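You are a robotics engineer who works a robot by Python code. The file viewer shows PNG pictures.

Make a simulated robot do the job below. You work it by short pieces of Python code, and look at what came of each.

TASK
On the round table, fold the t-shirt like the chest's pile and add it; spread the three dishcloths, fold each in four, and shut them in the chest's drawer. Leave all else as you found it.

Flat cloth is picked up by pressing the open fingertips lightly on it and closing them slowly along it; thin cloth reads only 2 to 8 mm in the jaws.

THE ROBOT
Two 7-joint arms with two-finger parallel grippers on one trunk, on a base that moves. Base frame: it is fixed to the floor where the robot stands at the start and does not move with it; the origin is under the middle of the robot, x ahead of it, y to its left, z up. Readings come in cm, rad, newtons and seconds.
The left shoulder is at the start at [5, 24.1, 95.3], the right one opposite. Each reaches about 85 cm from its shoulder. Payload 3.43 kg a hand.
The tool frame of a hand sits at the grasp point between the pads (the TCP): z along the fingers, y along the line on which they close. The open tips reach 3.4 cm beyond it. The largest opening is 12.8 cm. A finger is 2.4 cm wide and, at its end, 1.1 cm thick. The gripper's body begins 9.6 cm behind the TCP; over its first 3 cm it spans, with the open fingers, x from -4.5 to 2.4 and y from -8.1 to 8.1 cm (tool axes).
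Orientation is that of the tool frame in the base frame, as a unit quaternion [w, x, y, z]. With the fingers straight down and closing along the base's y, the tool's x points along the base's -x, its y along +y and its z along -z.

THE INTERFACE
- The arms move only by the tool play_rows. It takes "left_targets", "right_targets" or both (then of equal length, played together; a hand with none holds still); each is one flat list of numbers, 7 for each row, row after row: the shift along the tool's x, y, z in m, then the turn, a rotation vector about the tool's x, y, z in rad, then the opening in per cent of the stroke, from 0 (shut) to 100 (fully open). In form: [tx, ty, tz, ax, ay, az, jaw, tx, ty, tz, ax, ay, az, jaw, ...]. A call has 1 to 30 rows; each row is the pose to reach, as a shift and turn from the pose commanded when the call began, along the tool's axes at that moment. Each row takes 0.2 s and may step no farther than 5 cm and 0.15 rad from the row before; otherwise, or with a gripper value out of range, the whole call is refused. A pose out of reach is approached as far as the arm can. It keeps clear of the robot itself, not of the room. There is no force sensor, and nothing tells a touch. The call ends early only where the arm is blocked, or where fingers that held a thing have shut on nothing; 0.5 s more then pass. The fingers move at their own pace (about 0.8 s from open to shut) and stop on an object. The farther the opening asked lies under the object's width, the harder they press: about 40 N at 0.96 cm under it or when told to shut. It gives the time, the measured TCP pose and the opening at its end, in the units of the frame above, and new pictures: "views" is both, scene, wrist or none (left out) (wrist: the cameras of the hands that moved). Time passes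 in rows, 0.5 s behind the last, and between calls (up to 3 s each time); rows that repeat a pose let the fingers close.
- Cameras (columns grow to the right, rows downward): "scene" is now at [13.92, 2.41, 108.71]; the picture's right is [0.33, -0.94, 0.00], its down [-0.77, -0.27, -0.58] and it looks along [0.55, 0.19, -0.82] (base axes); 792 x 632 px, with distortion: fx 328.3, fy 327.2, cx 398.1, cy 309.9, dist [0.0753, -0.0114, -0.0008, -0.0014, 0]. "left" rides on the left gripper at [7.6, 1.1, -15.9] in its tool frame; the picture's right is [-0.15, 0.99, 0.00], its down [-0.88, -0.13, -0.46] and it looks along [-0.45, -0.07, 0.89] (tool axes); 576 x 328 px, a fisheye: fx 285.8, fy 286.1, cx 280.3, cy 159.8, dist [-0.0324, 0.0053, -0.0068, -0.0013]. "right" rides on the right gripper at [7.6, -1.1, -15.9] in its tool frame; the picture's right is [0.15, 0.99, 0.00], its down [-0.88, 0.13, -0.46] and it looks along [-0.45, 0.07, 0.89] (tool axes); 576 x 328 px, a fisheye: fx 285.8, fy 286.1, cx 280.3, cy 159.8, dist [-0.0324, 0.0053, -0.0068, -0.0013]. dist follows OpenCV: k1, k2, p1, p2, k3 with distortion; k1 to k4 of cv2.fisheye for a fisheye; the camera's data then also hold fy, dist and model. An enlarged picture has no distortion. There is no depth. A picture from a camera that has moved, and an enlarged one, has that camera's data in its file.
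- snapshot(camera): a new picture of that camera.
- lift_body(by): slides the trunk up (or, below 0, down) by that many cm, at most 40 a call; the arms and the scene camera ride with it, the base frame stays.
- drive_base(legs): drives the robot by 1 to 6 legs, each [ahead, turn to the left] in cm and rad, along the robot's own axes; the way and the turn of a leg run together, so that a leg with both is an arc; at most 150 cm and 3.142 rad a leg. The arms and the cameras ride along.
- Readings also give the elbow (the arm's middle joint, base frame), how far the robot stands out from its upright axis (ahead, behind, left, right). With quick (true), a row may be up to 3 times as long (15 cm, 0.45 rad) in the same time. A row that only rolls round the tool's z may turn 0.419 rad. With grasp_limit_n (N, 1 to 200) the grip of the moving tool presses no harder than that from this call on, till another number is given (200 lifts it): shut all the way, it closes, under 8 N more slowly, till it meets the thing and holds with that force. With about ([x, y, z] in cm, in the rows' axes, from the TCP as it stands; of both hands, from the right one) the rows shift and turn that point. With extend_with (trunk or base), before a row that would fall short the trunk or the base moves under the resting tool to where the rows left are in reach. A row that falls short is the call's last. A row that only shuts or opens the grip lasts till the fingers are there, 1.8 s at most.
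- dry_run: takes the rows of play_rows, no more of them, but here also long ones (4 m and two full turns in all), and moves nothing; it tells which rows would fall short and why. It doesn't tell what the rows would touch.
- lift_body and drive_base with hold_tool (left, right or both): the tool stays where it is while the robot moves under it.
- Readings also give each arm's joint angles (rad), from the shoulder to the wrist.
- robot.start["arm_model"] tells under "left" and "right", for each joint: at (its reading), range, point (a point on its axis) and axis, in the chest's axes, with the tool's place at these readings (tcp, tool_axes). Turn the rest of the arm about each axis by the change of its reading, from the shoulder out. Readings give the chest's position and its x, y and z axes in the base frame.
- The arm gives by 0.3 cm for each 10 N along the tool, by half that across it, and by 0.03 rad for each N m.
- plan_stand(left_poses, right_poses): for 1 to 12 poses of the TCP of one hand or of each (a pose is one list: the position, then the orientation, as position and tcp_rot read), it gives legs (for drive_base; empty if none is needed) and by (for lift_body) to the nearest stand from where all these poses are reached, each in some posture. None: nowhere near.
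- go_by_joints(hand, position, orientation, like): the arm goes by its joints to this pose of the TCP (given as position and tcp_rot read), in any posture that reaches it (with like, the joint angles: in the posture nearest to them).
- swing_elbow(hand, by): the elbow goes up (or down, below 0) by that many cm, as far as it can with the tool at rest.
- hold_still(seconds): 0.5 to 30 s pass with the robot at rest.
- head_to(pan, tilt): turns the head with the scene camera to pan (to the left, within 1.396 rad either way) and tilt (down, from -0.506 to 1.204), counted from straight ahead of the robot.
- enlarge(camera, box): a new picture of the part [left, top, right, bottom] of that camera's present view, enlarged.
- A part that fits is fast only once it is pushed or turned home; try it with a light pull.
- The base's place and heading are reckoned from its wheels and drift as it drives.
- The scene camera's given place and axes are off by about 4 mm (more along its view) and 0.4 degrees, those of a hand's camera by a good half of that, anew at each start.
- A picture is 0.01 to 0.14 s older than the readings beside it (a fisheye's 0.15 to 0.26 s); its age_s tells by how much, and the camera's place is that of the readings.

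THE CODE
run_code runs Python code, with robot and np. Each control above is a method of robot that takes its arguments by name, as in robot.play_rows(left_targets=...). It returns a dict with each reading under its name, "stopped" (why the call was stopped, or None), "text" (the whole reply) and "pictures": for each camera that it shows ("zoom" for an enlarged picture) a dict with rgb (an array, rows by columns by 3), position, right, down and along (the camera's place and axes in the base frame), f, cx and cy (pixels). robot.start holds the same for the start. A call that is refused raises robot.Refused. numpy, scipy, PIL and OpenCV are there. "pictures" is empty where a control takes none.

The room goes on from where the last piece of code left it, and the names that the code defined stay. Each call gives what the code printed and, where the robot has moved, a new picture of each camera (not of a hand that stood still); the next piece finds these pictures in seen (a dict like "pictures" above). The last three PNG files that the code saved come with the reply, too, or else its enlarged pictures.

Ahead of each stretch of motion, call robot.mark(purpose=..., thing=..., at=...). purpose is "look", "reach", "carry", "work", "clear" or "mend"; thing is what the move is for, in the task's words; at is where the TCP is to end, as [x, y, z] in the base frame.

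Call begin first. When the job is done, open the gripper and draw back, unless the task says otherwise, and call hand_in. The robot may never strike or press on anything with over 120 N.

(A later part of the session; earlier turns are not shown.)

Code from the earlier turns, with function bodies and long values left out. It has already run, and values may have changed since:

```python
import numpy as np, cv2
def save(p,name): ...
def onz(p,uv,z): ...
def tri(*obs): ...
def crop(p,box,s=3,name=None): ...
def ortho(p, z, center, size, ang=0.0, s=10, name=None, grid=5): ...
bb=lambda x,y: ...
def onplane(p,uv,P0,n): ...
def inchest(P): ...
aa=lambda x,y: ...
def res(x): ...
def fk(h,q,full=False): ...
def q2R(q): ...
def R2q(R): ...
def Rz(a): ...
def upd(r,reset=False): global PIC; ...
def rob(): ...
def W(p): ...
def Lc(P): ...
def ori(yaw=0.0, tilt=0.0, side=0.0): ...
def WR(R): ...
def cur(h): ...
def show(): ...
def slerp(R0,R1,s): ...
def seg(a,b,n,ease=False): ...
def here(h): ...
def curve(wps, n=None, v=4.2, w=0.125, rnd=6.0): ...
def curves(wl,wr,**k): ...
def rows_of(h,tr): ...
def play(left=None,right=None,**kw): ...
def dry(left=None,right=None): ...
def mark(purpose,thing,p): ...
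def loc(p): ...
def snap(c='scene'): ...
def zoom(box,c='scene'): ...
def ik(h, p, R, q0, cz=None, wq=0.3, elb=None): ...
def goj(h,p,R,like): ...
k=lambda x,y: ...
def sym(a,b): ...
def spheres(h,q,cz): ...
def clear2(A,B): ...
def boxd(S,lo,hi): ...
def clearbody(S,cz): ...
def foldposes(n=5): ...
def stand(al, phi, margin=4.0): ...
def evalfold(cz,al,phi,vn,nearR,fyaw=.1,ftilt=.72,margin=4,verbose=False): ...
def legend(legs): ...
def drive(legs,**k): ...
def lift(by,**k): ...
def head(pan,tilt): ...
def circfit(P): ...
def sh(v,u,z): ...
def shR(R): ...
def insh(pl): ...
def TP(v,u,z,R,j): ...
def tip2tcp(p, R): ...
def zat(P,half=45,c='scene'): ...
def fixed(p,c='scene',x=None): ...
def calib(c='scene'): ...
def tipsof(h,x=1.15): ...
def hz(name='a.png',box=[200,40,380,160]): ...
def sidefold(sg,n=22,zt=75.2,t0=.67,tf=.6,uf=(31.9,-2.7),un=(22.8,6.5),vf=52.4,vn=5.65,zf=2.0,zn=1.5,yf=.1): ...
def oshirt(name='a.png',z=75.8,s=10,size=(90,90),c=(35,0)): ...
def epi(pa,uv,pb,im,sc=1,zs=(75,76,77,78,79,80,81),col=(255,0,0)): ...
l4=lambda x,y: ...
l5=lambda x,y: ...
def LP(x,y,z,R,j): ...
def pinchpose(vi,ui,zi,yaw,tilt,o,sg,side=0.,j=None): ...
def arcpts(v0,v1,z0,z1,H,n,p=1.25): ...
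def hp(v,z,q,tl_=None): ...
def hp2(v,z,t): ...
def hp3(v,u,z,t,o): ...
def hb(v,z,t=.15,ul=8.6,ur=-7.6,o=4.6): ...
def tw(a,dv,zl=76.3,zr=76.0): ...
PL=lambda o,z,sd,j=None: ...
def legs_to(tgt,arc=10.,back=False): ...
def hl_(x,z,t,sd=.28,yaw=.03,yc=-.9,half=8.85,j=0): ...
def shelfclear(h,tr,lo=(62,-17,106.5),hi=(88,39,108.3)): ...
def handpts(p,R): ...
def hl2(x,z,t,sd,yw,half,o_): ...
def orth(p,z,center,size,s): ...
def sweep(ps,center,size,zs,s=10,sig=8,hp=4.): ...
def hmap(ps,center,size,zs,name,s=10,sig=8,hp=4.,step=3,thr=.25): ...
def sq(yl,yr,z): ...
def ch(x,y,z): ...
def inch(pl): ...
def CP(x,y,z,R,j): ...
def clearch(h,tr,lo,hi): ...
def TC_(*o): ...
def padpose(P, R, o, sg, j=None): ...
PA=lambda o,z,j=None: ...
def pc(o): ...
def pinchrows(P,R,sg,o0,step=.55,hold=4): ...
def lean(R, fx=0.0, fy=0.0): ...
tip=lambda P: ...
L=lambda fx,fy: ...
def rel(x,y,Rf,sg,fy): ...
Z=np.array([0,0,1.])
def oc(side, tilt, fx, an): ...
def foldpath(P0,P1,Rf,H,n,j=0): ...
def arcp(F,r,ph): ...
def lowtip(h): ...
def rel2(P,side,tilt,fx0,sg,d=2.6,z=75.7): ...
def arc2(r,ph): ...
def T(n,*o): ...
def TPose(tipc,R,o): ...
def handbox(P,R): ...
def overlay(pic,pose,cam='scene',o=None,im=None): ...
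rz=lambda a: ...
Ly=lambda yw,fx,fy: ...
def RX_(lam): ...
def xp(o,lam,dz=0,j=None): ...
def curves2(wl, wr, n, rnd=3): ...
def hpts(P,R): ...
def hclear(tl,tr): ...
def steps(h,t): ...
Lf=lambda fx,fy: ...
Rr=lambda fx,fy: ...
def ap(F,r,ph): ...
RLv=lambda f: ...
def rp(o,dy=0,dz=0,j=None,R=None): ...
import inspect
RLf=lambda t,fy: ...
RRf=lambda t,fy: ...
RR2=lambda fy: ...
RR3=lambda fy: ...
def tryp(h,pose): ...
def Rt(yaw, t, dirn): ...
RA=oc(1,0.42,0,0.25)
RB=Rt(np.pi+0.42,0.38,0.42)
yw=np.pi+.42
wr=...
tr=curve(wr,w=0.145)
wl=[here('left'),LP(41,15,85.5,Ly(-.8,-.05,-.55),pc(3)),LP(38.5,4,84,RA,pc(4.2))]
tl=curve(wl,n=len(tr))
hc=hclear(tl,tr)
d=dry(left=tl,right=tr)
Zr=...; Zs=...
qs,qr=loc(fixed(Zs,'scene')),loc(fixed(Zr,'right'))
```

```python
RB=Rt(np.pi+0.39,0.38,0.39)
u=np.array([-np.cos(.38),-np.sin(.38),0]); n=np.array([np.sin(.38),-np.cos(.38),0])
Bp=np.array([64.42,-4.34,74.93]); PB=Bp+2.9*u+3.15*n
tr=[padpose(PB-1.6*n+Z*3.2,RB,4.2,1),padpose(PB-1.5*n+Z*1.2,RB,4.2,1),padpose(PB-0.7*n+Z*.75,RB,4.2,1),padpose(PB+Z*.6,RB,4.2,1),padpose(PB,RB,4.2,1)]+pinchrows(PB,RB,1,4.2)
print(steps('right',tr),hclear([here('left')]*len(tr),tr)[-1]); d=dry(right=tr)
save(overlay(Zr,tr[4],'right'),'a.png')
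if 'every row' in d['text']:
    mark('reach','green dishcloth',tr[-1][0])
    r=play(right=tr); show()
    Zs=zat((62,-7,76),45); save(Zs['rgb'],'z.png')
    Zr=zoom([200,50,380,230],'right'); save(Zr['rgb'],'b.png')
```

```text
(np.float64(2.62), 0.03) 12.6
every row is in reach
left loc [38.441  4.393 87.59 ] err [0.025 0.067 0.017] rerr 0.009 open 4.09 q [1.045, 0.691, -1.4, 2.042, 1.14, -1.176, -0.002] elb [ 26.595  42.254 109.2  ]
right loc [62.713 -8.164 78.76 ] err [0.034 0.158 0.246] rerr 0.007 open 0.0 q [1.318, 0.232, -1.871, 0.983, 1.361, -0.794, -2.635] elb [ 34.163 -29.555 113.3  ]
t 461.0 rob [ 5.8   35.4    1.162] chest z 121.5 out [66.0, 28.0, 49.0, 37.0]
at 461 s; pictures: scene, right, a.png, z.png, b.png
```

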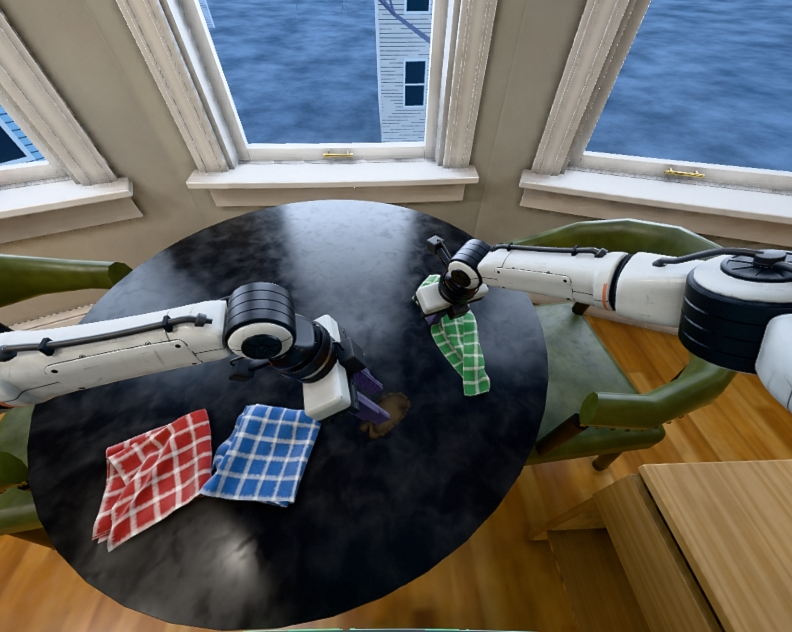

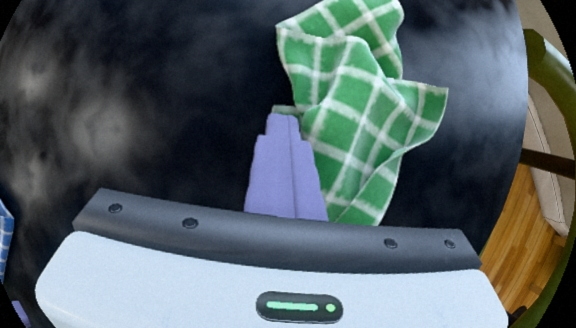

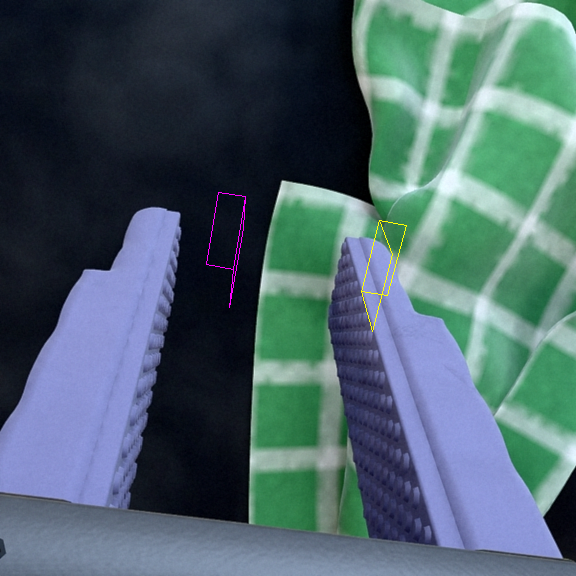

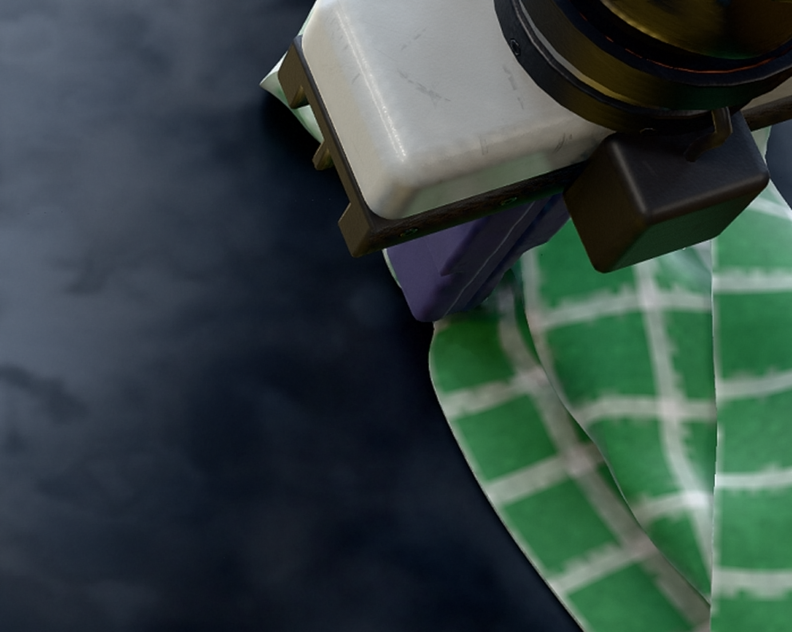

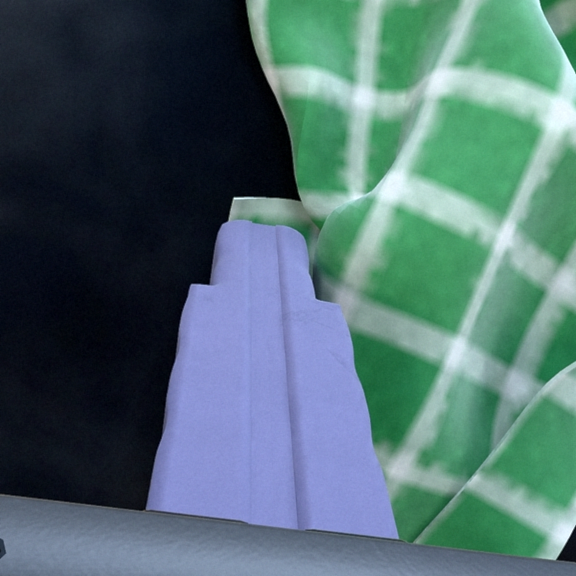

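```python
P0=lowtip('right'); P0[2]=74.98
tr=[LP(*(P0-n*k),RB,0) for k in (1.2,2.6,4.0)]+[LP(*(P0-n*4.0+Z*1.2),RB,0),LP(*(P0-n*3.6+Z*3.5+u*1.0),Rt(np.pi+.45,.33,.45),pc(4.2)),LP(*(P0-n*3.0+Z*5.0+u*1.5),Rt(np.pi+.5,.28,.5),pc(4.2))]
print(steps('right',tr)); d=dry(right=tr)
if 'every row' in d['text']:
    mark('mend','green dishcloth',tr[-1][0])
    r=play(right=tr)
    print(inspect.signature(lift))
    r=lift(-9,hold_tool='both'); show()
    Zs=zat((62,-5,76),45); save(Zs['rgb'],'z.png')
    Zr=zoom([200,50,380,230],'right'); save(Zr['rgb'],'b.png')
```

```text
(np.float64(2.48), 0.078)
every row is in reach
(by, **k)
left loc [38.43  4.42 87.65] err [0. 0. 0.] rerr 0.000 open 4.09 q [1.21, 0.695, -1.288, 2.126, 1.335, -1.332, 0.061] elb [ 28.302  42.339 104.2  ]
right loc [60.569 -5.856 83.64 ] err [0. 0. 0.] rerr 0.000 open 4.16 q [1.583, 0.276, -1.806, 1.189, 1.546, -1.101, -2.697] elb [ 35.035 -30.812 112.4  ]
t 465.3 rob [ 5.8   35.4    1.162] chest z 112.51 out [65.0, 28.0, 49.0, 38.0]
at 465 s; pictures: scene, right, z.png, b.png
```

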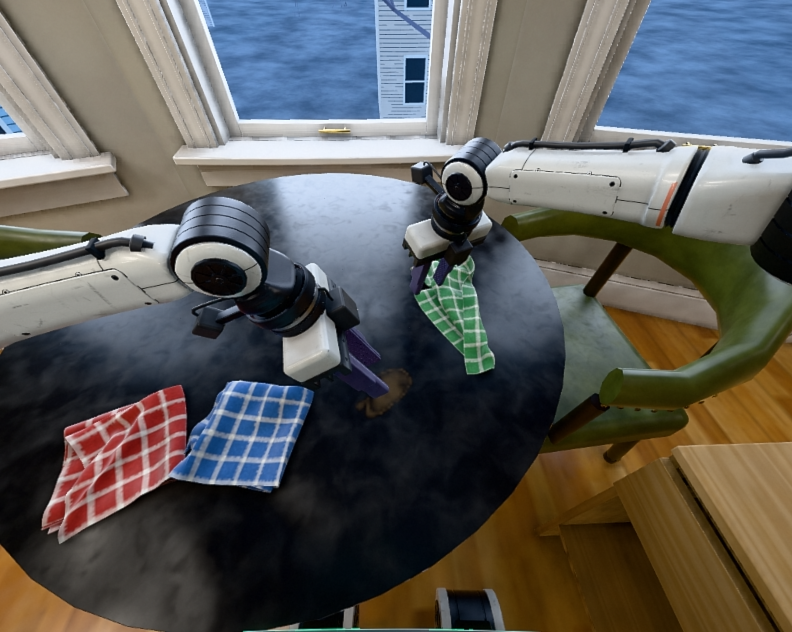

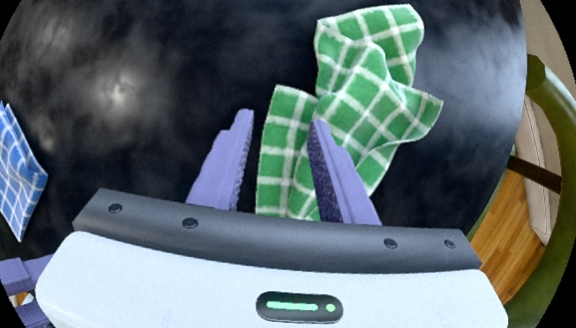

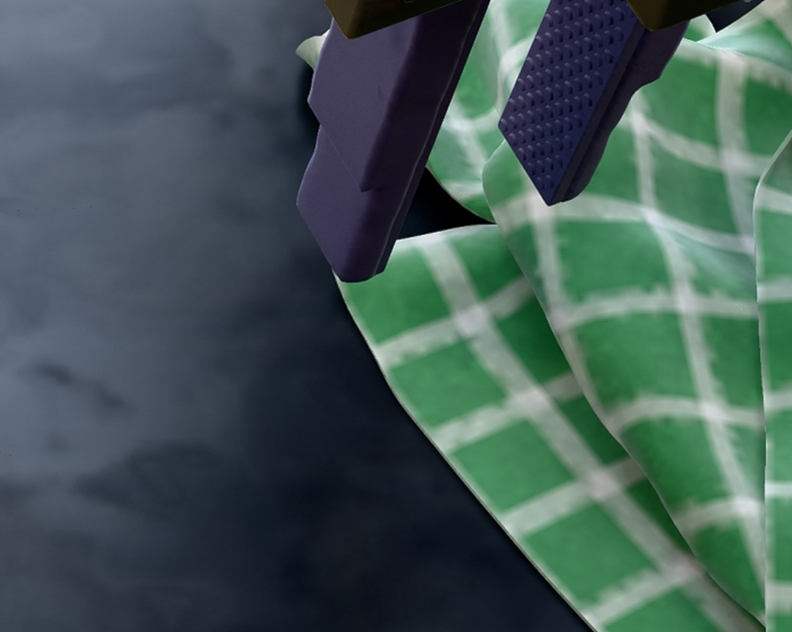

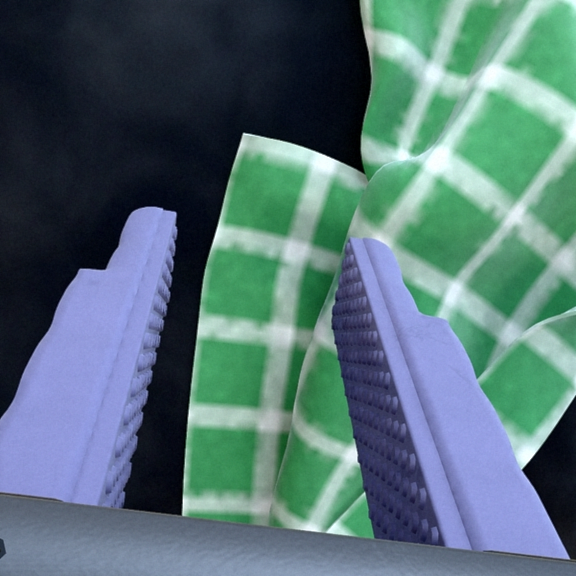

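```python
qs,qr=loc(fixed(Zs,'scene')),loc(fixed(Zr,'right'))
E=[onz(qr,uv,75.15) for uv in [(243,133),(214,235),(199,325),(190,417)]]; print(np.round(E,2))
print([onz(qs,uv,75.15).round(2) for uv in [(378,357),(432,443),(505,527)]])
T('ridge pt',(qs,(540,207)),(qr,(437,160)))
T('ridge pt2',(qs,(562,318)),(qr,(368,235)))
T('ridge pt3',(qs,(612,418)),(qr,(325,330)))
u=E[1]-E[0]; u=u/np.linalg.norm(u); u2=E[2]-E[0]; u2/=np.linalg.norm(u2); print(np.arctan2(-u[1],-u[0]),np.arctan2(-u2[1],-u2[0]))
a=0.33; u=np.array([-np.cos(a),-np.sin(a),0]); n=np.array([np.sin(a),-np.cos(a),0])
for t in (0,0.05):
    RB=Rt(np.pi+a,t,a); PB=np.array([E[0][0],E[0][1],74.93])+(2.0+t/.15*1.15)*u+3.3*n
    tr=[padpose(PB-1.6*n+Z*4.2,Rt(np.pi+.42,.16,.42),4.4,1),padpose(PB-1.4*n+Z*2.6,Rt(np.pi+a+.02,.06,a),4.4,1),padpose(PB-1.3*n+Z*1.2,RB,4.4,1),padpose(PB-0.6*n+Z*.75,RB,4.4,1),padpose(PB+Z*.6,RB,4.4,1),padpose(PB,RB,4.4,1)]+pinchrows(PB,RB,1,4.4)
    print(t,PB,steps('right',tr)); d=dry(right=tr)
save(overlay(Zr,tr[5],'right'),'a.png')
```

```text
[[64.19 -3.11 75.15]
 [61.23 -4.2  75.15]
 [58.69 -5.46 75.15]
 [56.11 -6.97 75.15]]
[array([61.27, -4.25, 75.15]), array([58.58, -5.41, 75.15]), array([56.09, -6.95, 75.15])]
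ridge pt [67.26 -8.56 74.27] [0.08, 0.08]
ridge pt2 [64.17 -8.69 73.39] [0.36, 0.36]
ridge pt3 [60.81 -9.55 73.43] [0.44, 0.44]
0.35089663531371806 0.40398345587986306
0 [63.372 -6.879 74.93 ] (np.float64(3.49), 0.146)
right hand would fall short: row 3, 4, 5, 6, 7, 8, 9, 10, 11, 12, 13, 14, 15, 16 (row 3: joint 7 at its end (1 is at the shoulder); short by 0.8 cm and 0.035 rad; no clear posture reaches the last pose from here; it does with the base 10.0 cm ahead and 0.0 to the left; it does with the tool turned by [0.262, -0.017, 0.0] rad about the base axes; with extend_with the robot looks for a place from which the rows are in reach)
0.05 [63.009 -7.004 74.93 ] (np.float64(3.2), 0.146)
every row is in reach
at 465 s; pictures: scene, a.png
```

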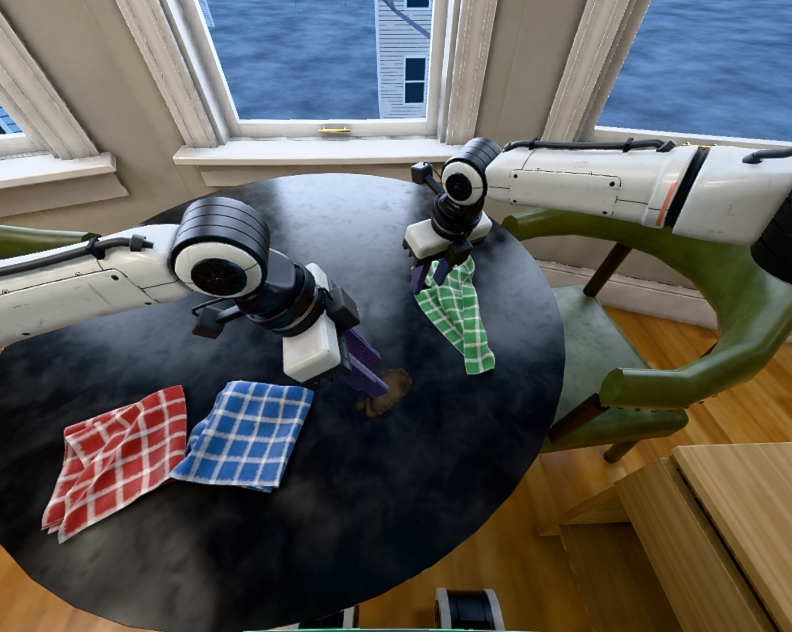

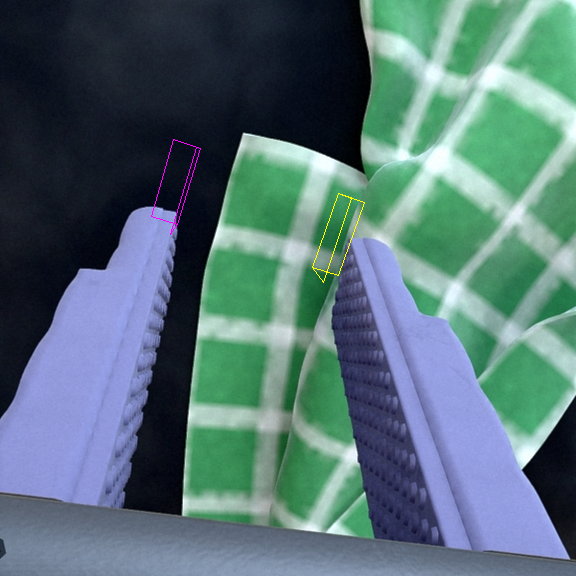

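```python
a=0.30; u=np.array([-np.cos(.35),-np.sin(.35),0]); n=np.array([np.sin(.35),-np.cos(.35),0])
RB=Rt(np.pi+a,0.05,a); PB=np.array([E[0][0],E[0][1],74.92])+2.45*u+3.25*n
tr=[padpose(PB-1.3*n+Z*4.0,Rt(np.pi+.42,.17,.42),4.4,1),padpose(PB-0.9*n+Z*2.3,Rt(np.pi+a+.04,.07,a),4.4,1),padpose(PB-0.4*n+Z*.9,RB,4.4,1),padpose(PB+Z*.3,RB,4.4,1),padpose(PB,RB,4.4,1)]+pinchrows(PB,RB,1,4.4)
print(PB,steps('right',tr)); d=dry(right=tr)
if 'every row' in d['text']:
    mark('reach','green dishcloth',tr[-1][0])
    r=play(right=tr); show()
    Zs=zat((62,-7,76),45); save(Zs['rgb'],'z.png')
    Zr=zoom([200,50,380,230],'right'); save(Zr['rgb'],'b.png')
```

```text
[63.007 -7.002 74.92 ] (np.float64(3.05), 0.137)
every row is in reach
left loc [38.393  4.404 87.61 ] err [-0.037 -0.016 -0.04 ] rerr 0.000 open 4.09 q [1.208, 0.695, -1.29, 2.126, 1.333, -1.332, 0.061] elb [ 28.302  42.339 104.2  ]
right loc [63.252 -6.743 78.66 ] err [0.071 0.102 0.287] rerr 0.007 open 0.41 q [1.419, -0.147, -1.744, 0.288, 1.665, -1.337, -3.009] elb [ 34.63  -17.801 107.6  ]
t 468.5 rob [ 5.8   35.4    1.162] chest z 112.52 out [72.0, 28.0, 49.0, 30.0]
at 469 s; pictures: scene, right, z.png, b.png
```

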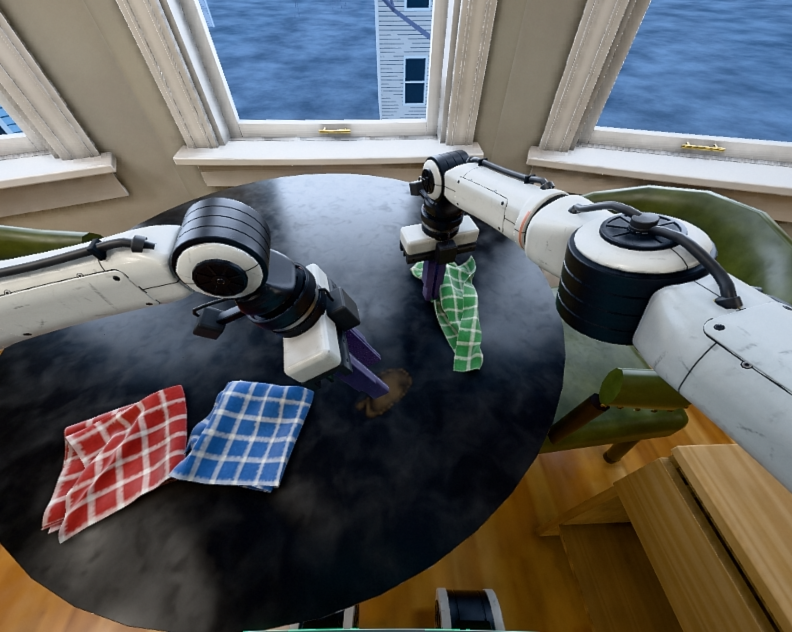

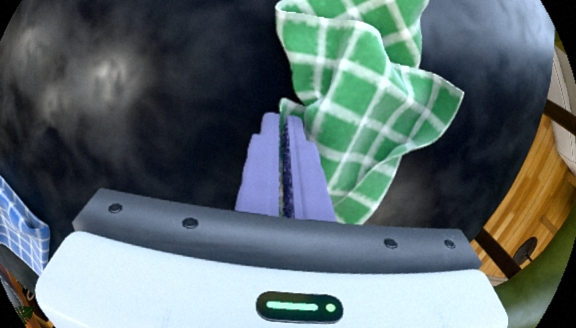

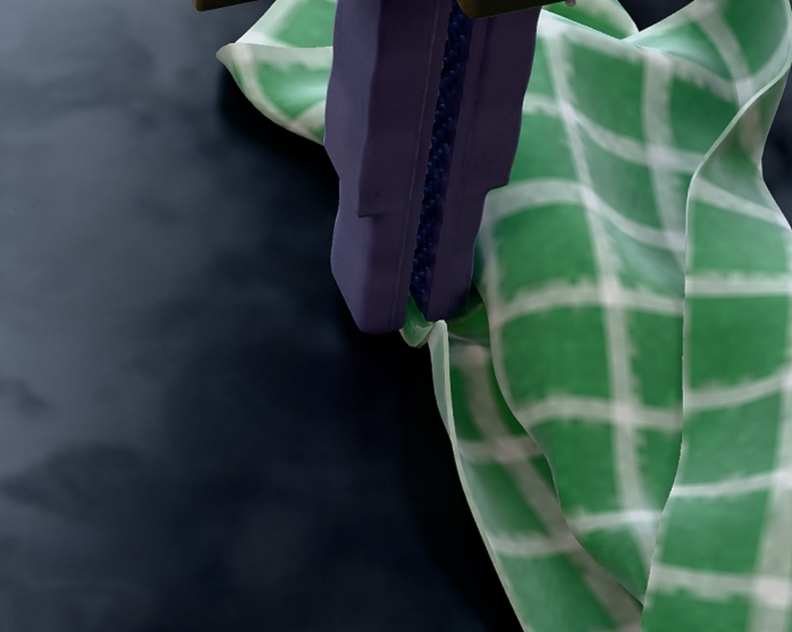

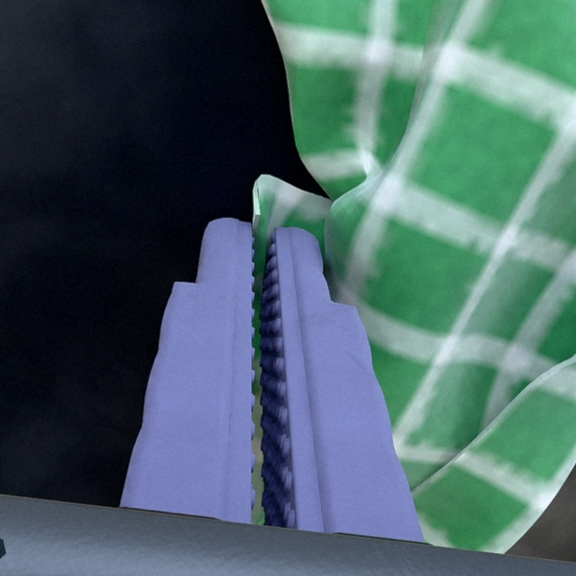

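```python
ZA=zat((46,-14,75.3),40); qA=loc(fixed(ZA,'scene')); save(ZA['rgb'],'a.png')
RB2=lean(ori(np.pi-0.05,0),0.1,0.72)
wr=[here('right'),LP(62.6,-6.7,77.5,lean(ori(np.pi+.2,0),0.1,0.15),0),LP(62.0,-6.4,79.0,RB2,0)]
tr=curve(wr,w=0.13,n=8)
RA=oc(1,0.1,0,0.2)
wl=[here('left'),LP(39.5,1.5,84,oc(1,.36,0,.24),pc(4.4)),LP(42,-4.5,83.3,oc(1,.25,0,.22),pc(4.4)),LP(44.7,-12.5,80.0,RA,pc(4.4))]
tl,_=curves2(wl,wl,8)
hc=hclear(tl,tr); print(len(tr),steps('left',tl),steps('right',tr),hc); d=dry(left=tl,right=tr)
```

```text
8 (np.float64(4.05), 0.067) (np.float64(1.34), 0.128) [10.9, 9.5, 8.1, 6.2, 4.3, 3.2, 2.0, 1.3]
every row is in reach
at 469 s; pictures: scene, a.png
```

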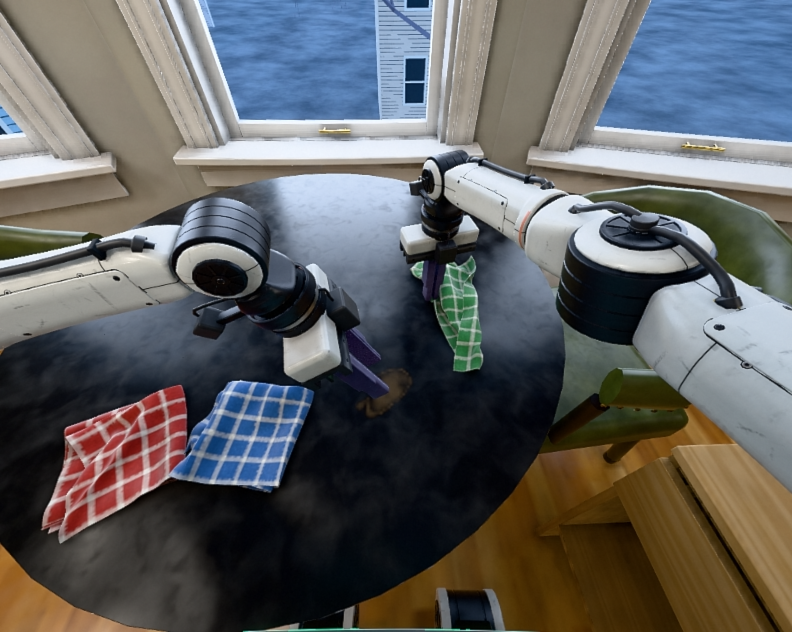

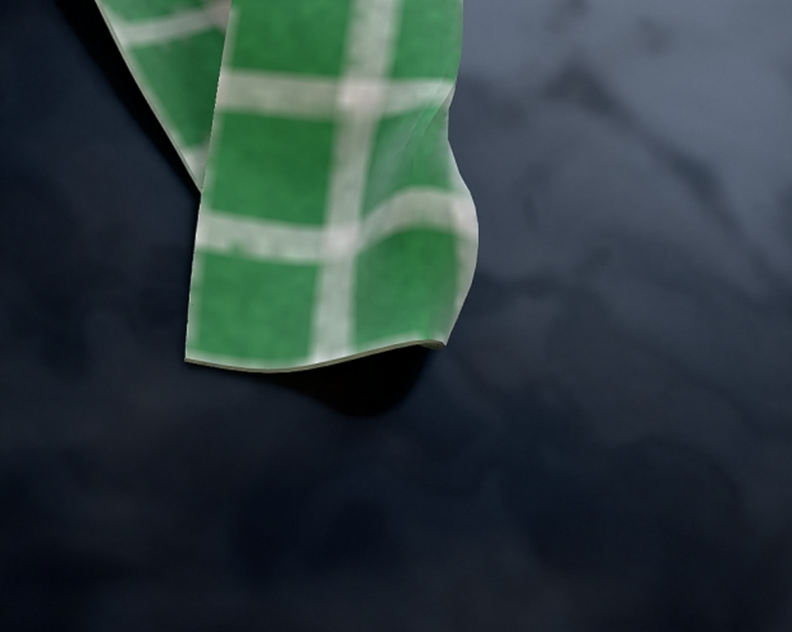

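```python
A=onz(qA,(186,360),75.25); print(A,onz(qA,(330,364),75.8),onz(qA,(445,345),76.5))
RB2=lean(ori(np.pi-0.1,0),-0.08,0.8)
wr=[here('right'),LP(62.6,-6.7,77.5,lean(ori(np.pi+.17,0),0.06,0.2),0),LP(62.3,-6.8,78.5,RB2,0)]
tr=curve(wr,w=0.13,n=8)
wl=[here('left'),LP(39.5,1.5,84,oc(1,.36,0,.22),pc(4.4)),LP(42,-4.5,83.3,oc(1,.25,0,.16),pc(4.4)),LP(45.3,-11.5,80.0,oc(1,.1,0,.1),pc(4.4))]
tl,_=curves2(wl,wl,8)
hc=hclear(tl,tr); print(len(tr),steps('left',tl),steps('right',tr),hc); d=dry(left=tl,right=tr)
print(hclear([LP(49,-13.5,75,oc(1,.04,0,.1),0)],tr[-1:]))
```

```text
[45.282 -9.752 75.25 ] [ 44.893 -12.195  75.8  ] [ 44.876 -14.099  76.5  ]
8 (np.float64(3.82), 0.072) (np.float64(1.29), 0.141) [11.0, 9.9, 8.9, 7.5, 6.0, 4.9, 3.8, 3.2]
every row is in reach
[0.7]
at 469 s; pictures: scene
```

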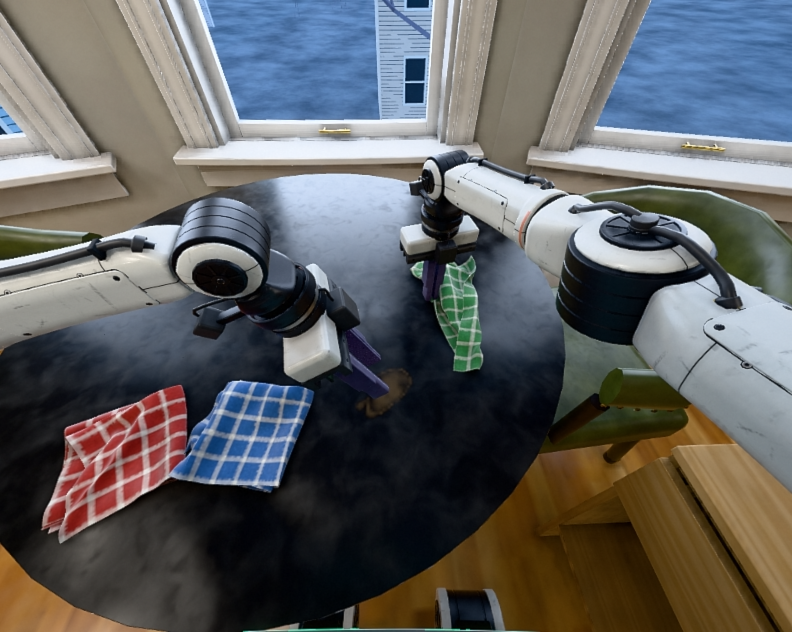

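```python
RB2=lean(ori(np.pi-0.1,0),-0.05,0.75)
wr=[here('right'),LP(62.6,-7.5,78.5,lean(ori(np.pi+.17,0),0.06,0.2),0),LP(62.0,-13,80.5,RB2,0)]
tr=curve(wr,w=0.13,n=8)
wl=[here('left'),LP(39.5,1.5,84,oc(1,.36,0,.18),pc(4.4)),LP(42,-4.0,83.3,oc(1,.25,0,.08),pc(4.4)),LP(45.0,-9.5,80.0,oc(1,.1,0,0),pc(4.4))]
tl,_=curves2(wl,wl,8)
hc=hclear(tl,tr); print(len(tr),steps('left',tl),steps('right',tr),hc); d=dry(left=tl,right=tr)
h2=hclear([LP(48.3,-11.8,75,oc(1,.03,0,0),0)],tr[-1:]); print(h2)
if min(hc)>=2.5 and h2[0]>2.4 and 'every row' in d['text']:
    mark('reach','green dishcloth',tl[-1][0])
    r=play(left=tl,right=tr); show()
    Zs=zat((50,-12,76),60); save(Zs['rgb'],'z.png')
    Zl=zoom([200,50,380,230],'left'); save(Zl['rgb'],'b.png')
```

```text
8 (np.float64(3.28), 0.077) (np.float64(1.81), 0.135) [11.0, 9.8, 9.1, 8.0, 6.5, 5.0, 4.1, 3.8]
every row is in reach
[2.2]
at 469 s; pictures: scene
```

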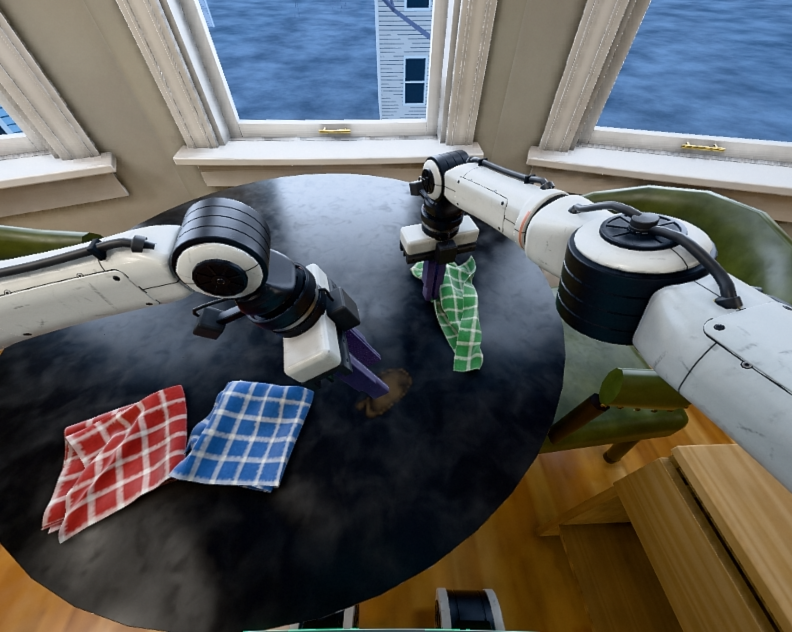

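```python
wr=[here('right'),LP(62.6,-7.5,78.5,lean(ori(np.pi+.17,0),0.06,0.2),0),LP(62.3,-15,80.5,RB2,0)]
tr=curve(wr,w=0.13,n=8)
hc=hclear(tl,tr); print(len(tr),steps('left',tl),steps('right',tr),hc); d=dry(left=tl,right=tr)
h2=hclear([LP(48.3,-11.8,75,oc(1,.03,0,0),0)],tr[-1:]); print(h2)
if min(hc)>=2.5 and h2[0]>2.1 and 'every row' in d['text']:
    mark('reach','green dishcloth',tl[-1][0])
    r=play(left=tl,right=tr); show()
    Zs=zat((50,-12,76),60); save(Zs['rgb'],'z.png')
    Zl=zoom([200,50,380,230],'left'); save(Zl['rgb'],'b.png')
```

```text
8 (np.float64(3.28), 0.077) (np.float64(2.0), 0.135) [11.0, 9.9, 9.3, 8.5, 7.1, 5.8, 5.2, 5.0]
every row is in reach
[3.2]
left loc [45.007 -9.982 83.53 ] err [ 0.007 -0.06   0.032] rerr 0.007 open 4.39 q [1.354, -0.042, -1.461, 1.267, 1.356, -1.52, -0.286] elb [ 34.856  20.669 106.1  ]
right loc [ 61.585 -17.208  83.06 ] err [-0.009  0.061 -0.054] rerr 0.008 open 0.23 q [1.182, 0.332, -0.771, 0.52, 1.569, -1.571, -3.011] elb [ 32.715 -33.005 102.5  ]
t 471.3 rob [ 5.81  35.4    1.162] chest z 112.5 out [73.0, 28.0, 29.0, 40.0]
at 471 s; pictures: scene, right, left, z.png, b.png
```

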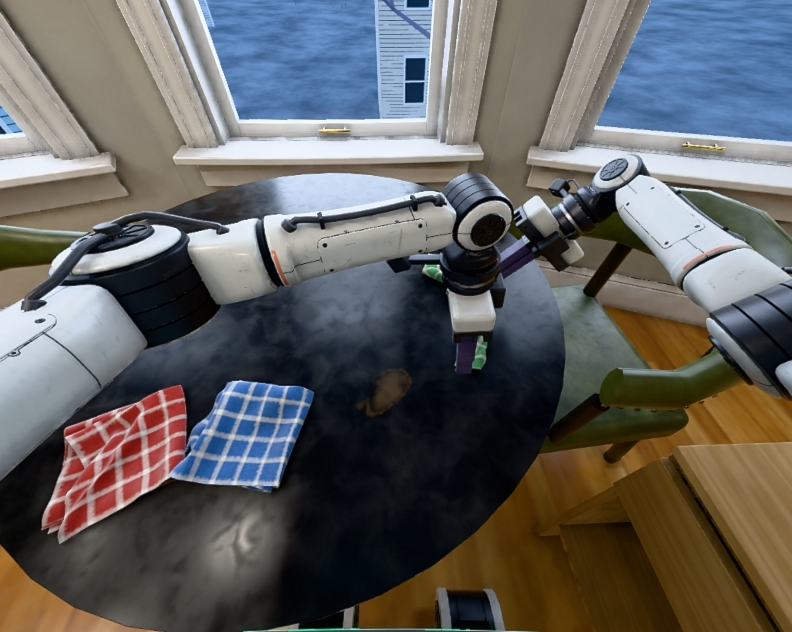

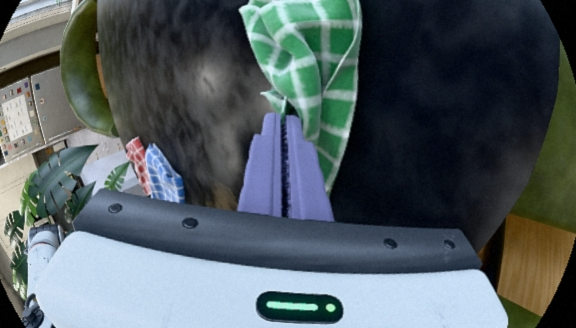

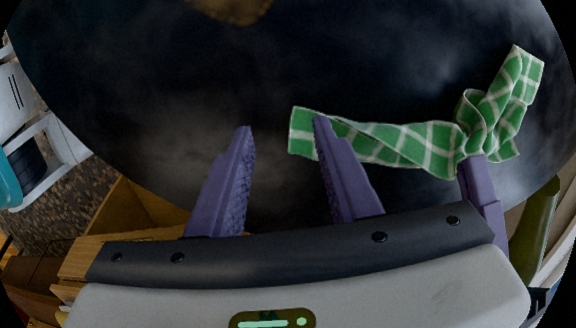

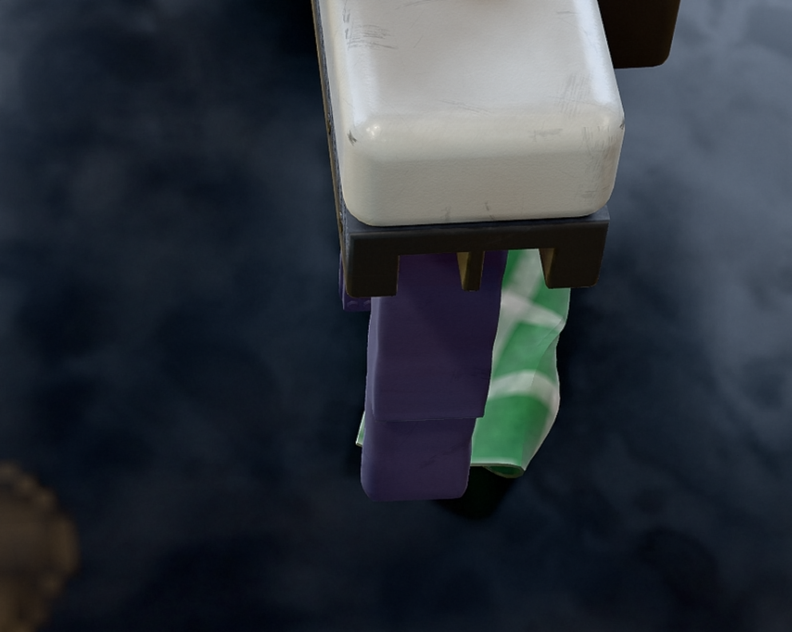

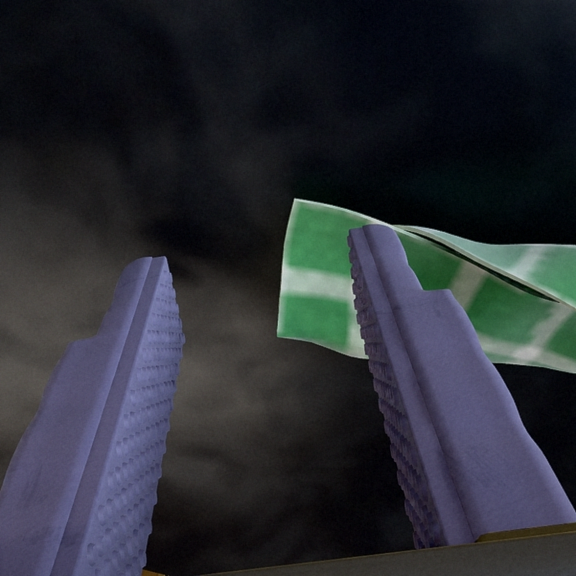

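```python
qs,ql=loc(fixed(Zs,'scene')),loc(fixed(Zl,'left'))
A=T('A',(qs,(357,445)),(ql,(294,199)))
T('nr',(qs,(522,468)),(ql,(277,335)))
for z in (75.2,75.8,76.4): print(z,[onz(ql,uv,z).round(1).tolist() for uv in [(294,199),(282,280),(277,335),(385,225),(480,265),(560,303)]])
```

```text
A [ 46.1  -10.04  75.5 ] [0.0, 0.0]
nr [ 45.   -14.18  76.16] [0.03, 0.03]
75.2 [[46.1, -10.2, 75.2], [45.4, -12.8, 75.2], [44.9, -14.7, 75.2], [48.7, -11.4, 75.2], [51.5, -13.2, 75.2], [54.1, -15.0, 75.2]]
75.8 [[46.1, -9.9, 75.8], [45.4, -12.5, 75.8], [45.0, -14.4, 75.8], [48.6, -11.1, 75.8], [51.4, -12.9, 75.8], [53.9, -14.7, 75.8]]
76.4 [[46.1, -9.7, 76.4], [45.4, -12.1, 76.4], [45.0, -14.0, 76.4], [48.6, -10.9, 76.4], [51.2, -12.6, 76.4], [53.6, -14.3, 76.4]]
at 471 s; pictures: none, as the robot has not moved
```

```python
an=-0.22; RA=oc(1,0.03,-0.05,an)
uA=np.array([np.sin(an),-np.cos(an),0]); nA=np.array([np.cos(an),np.sin(an),0])
PA=np.array([46.1,-10.05,74.97])+1.6*uA+3.0*nA
print(RA[:,1],PA)
tl=[padpose(PA+Z*3.2+[-.4,.8,0],oc(1,.06,-.02,an/2),4.3,1),padpose(PA+Z*1.3,RA,4.2,1),padpose(PA,RA,4.2,1)]+pinchrows(PA,RA,1,4.2)
hc=hclear(tl,[here('right')]*len(tl)); print(steps('left',tl),hc); d=dry(left=tl)
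save(overlay(Zl,tl[2],'left'),'a.png')
if min(hc)>=2.0 and 'every row' in d['text']:
    mark('reach','green dishcloth',tl[-1][0])
    r=play(left=tl); show()
    Zs=zat((48,-12,76),45); save(Zs['rgb'],'z.png')
    Zl=zoom([200,50,380,230],'left'); save(Zl['rgb'],'b.png')
```

```text
[ 0.975 -0.218 -0.05 ] [ 48.679 -12.266  74.97 ]
(np.float64(2.68), 0.119) [3.1, 2.7, 3.3, 3.1, 2.9, 2.8, 2.6, 2.5, 2.4, 2.3, 2.2, 2.2, 2.2]
left hand would fall short: row 11, 12, 13 (row 11: the arm would meet the robot's body; short by 0.5 cm and 0.0 rad; the last pose is in reach with the trunk moved by -5.0 cm; with extend_with the robot looks for a place from which the rows are in reach)
at 471 s; pictures: scene, a.png
```

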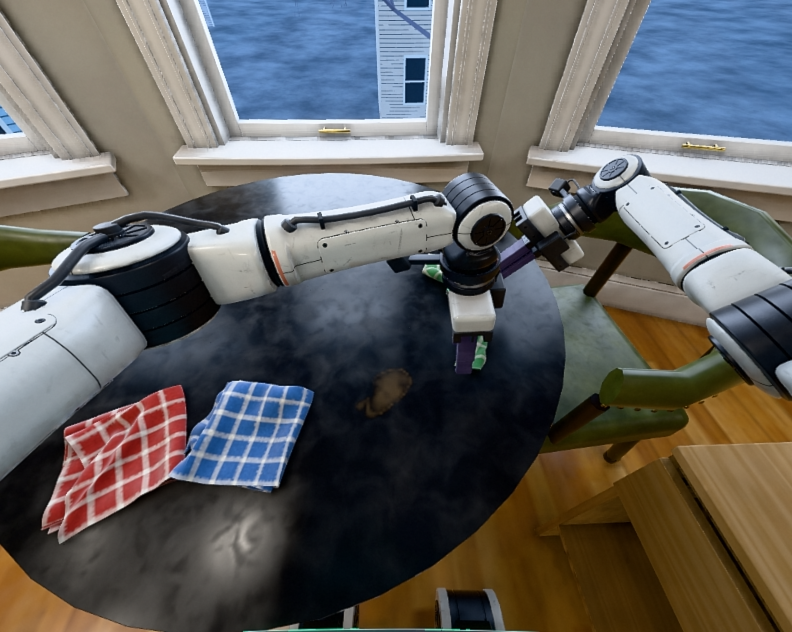

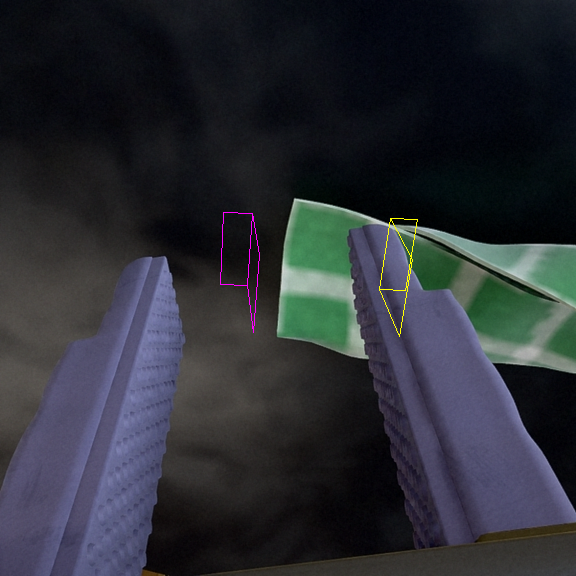

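```python
an=-0.25; RA=oc(1,0.06,-0.02,an)
uA=np.array([np.sin(an),-np.cos(an),0]); nA=np.array([np.cos(an),np.sin(an),0])
PA=np.array([46.1,-10.05,74.97])+1.65*uA+2.95*nA
pr_=pinchrows(PA,RA,1,4.2); k=np.minimum(np.arange(1,len(pr_)+1)/7,1)
pr_=[(p+np.array([-.7,.25,0])*kk,R,j) for (p,R,j),kk in zip(pr_,k)]
tl=[padpose(PA+Z*3.2+[-.4,.8,0],oc(1,.08,-.01,an/2),4.3,1),padpose(PA+Z*1.3,RA,4.2,1),padpose(PA,RA,4.2,1)]+pr_
hc=hclear(tl,[here('right')]*len(tl)); print(steps('left',tl),hc); d=dry(left=tl)
if min(hc)>=2.0 and 'every row' in d['text']:
    mark('reach','green dishcloth',tl[-1][0])
    r=play(left=tl); show()
    Zs=zat((48,-12,76),45); save(Zs['rgb'],'z.png')
    Zl=zoom([200,50,380,230],'left'); save(Zl['rgb'],'b.png')
```

```text
(np.float64(2.71), 0.127) [3.4, 3.3, 3.8, 3.7, 3.6, 3.5, 3.4, 3.3, 3.2, 3.1, 2.9, 2.9, 2.9]
every row is in reach
left loc [ 47.699 -12.499  78.7  ] err [-0.057 -0.132  0.266] rerr 0.013 open 0.25 q [1.306, -0.237, -1.506, 0.867, 1.346, -1.461, -0.73] elb [ 33.281  14.744 104.9  ]
right loc [ 61.566 -17.216  83.1  ] err [-0.031  0.062 -0.014] rerr 0.007 open 0.23 q [1.182, 0.333, -0.771, 0.52, 1.571, -1.571, -3.011] elb [ 32.719 -33.014 102.5  ]
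t 474.0 rob [ 5.8   35.4    1.162] chest z 112.5 out [73.0, 28.0, 30.0, 40.0]
at 474 s; pictures: scene, left, z.png, b.png
```

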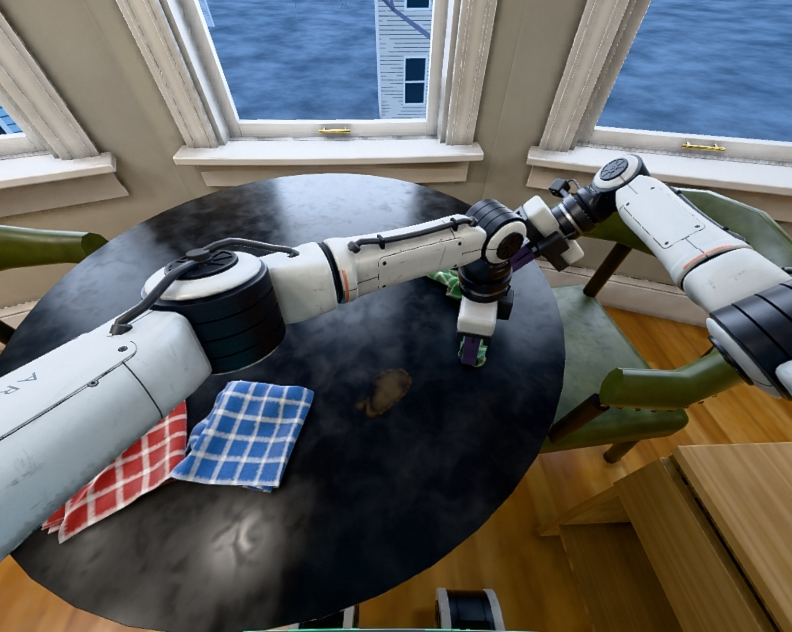

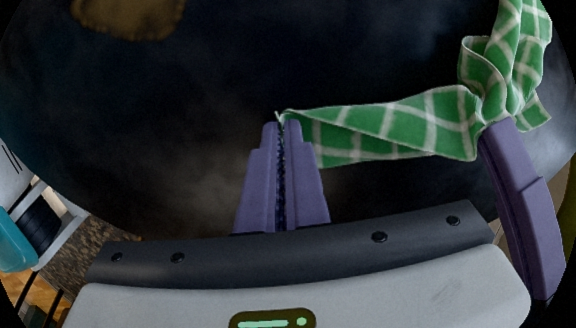

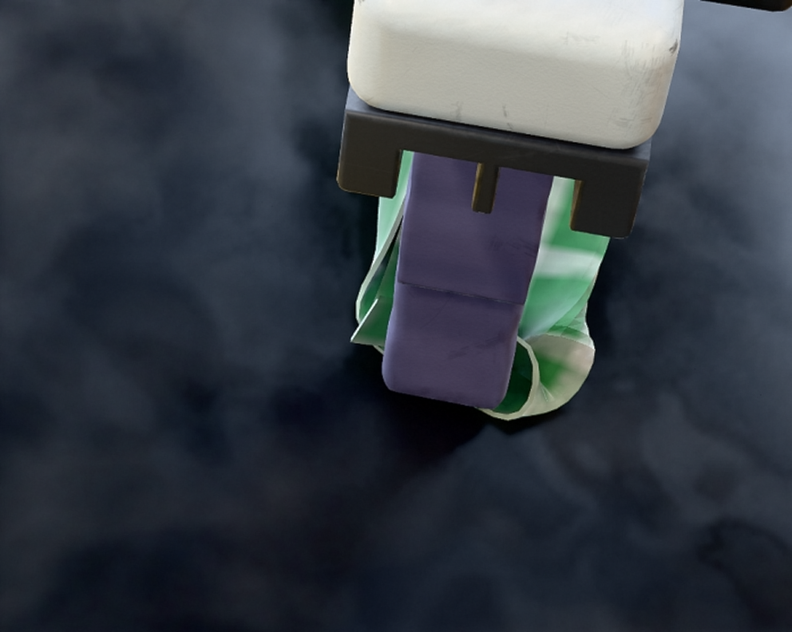

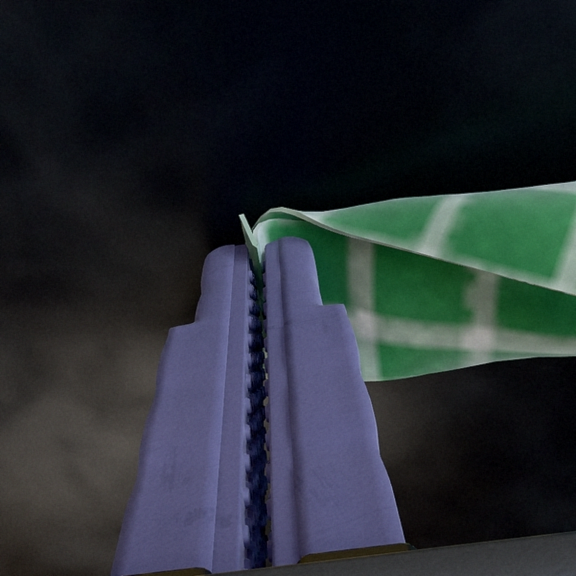

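```python
wl=[here('left'),LP(48.5,-10.0,81,oc(1,.2,0.1,-.15),0),LP(53,-4.5,92,oc(1,.3,0.3,0),0),LP(59,1.5,104.0,oc(1,.3,0.5,0),0)]
wr=[here('right'),LP(61.8,-16,86,lean(ori(2.6,0),0.1,0.6),0),LP(60.5,-17,95,lean(ori(2.05,0),0.32,0.42),0),LP(60,-17,104.0,oc(-1,.3,0.5,0),0)]
tl,tr=curves2(wl,wr,14)
hc=hclear(tl,tr); print(steps('left',tl),steps('right',tr),hc); d=dry(left=tl,right=tr)
print([round(float(np.linalg.norm(tip(a)-tip(b))),1) for a,b in zip(tl,tr)])
```

```text
(np.float64(3.76), 0.067) (np.float64(2.51), 0.144) [2.9, 2.8, 2.9, 3.2, 3.7, 4.7, 5.7, 6.9, 8.2, 9.6, 11.1, 12.5, 13.5, 13.9]
every row is in reach
[15.0, 14.9, 14.7, 14.4, 13.9, 13.3, 12.9, 12.7, 12.9, 13.4, 14.3, 15.3, 16.0, 16.3]
at 474 s; pictures: scene
```

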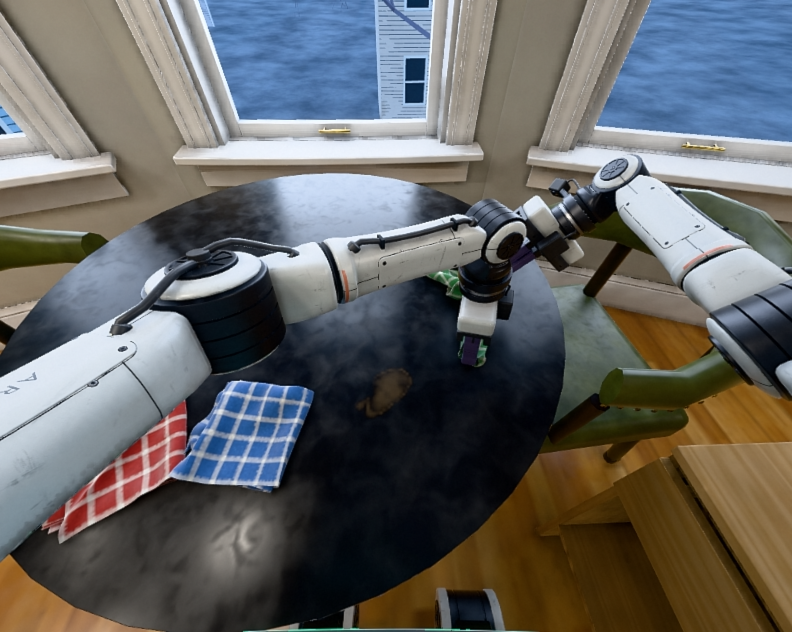

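```python
mark('work','green dishcloth',tl[-1][0])
r=play(left=tl,right=tr); show()
Zs=zat((60,-8,92),130); save(Zs['rgb'],'z.png')
Zl,Zr=hz('h.png',[150,30,410,260])
```

```text
left loc [ 57.364   1.289 107.13 ] err [ 0.085 -0.117 -0.019] rerr 0.009 open 0.25 q [1.651, 0.361, -1.216, 1.515, 1.314, -1.473, -0.524] elb [ 34.247  33.144 115.6  ]
right loc [ 58.393 -16.858 107.08 ] err [ 0.113  0.048 -0.069] rerr 0.004 open 0.23 q [1.344, 0.583, -0.738, 1.602, 1.201, -1.709, -0.857] elb [ 30.935 -40.217 108.   ]
t 477.3 rob [ 5.8   35.4    1.162] chest z 112.51 out [62.0, 28.0, 40.0, 48.0]
at 478 s; pictures: scene, right, left, z.png, h.png
```

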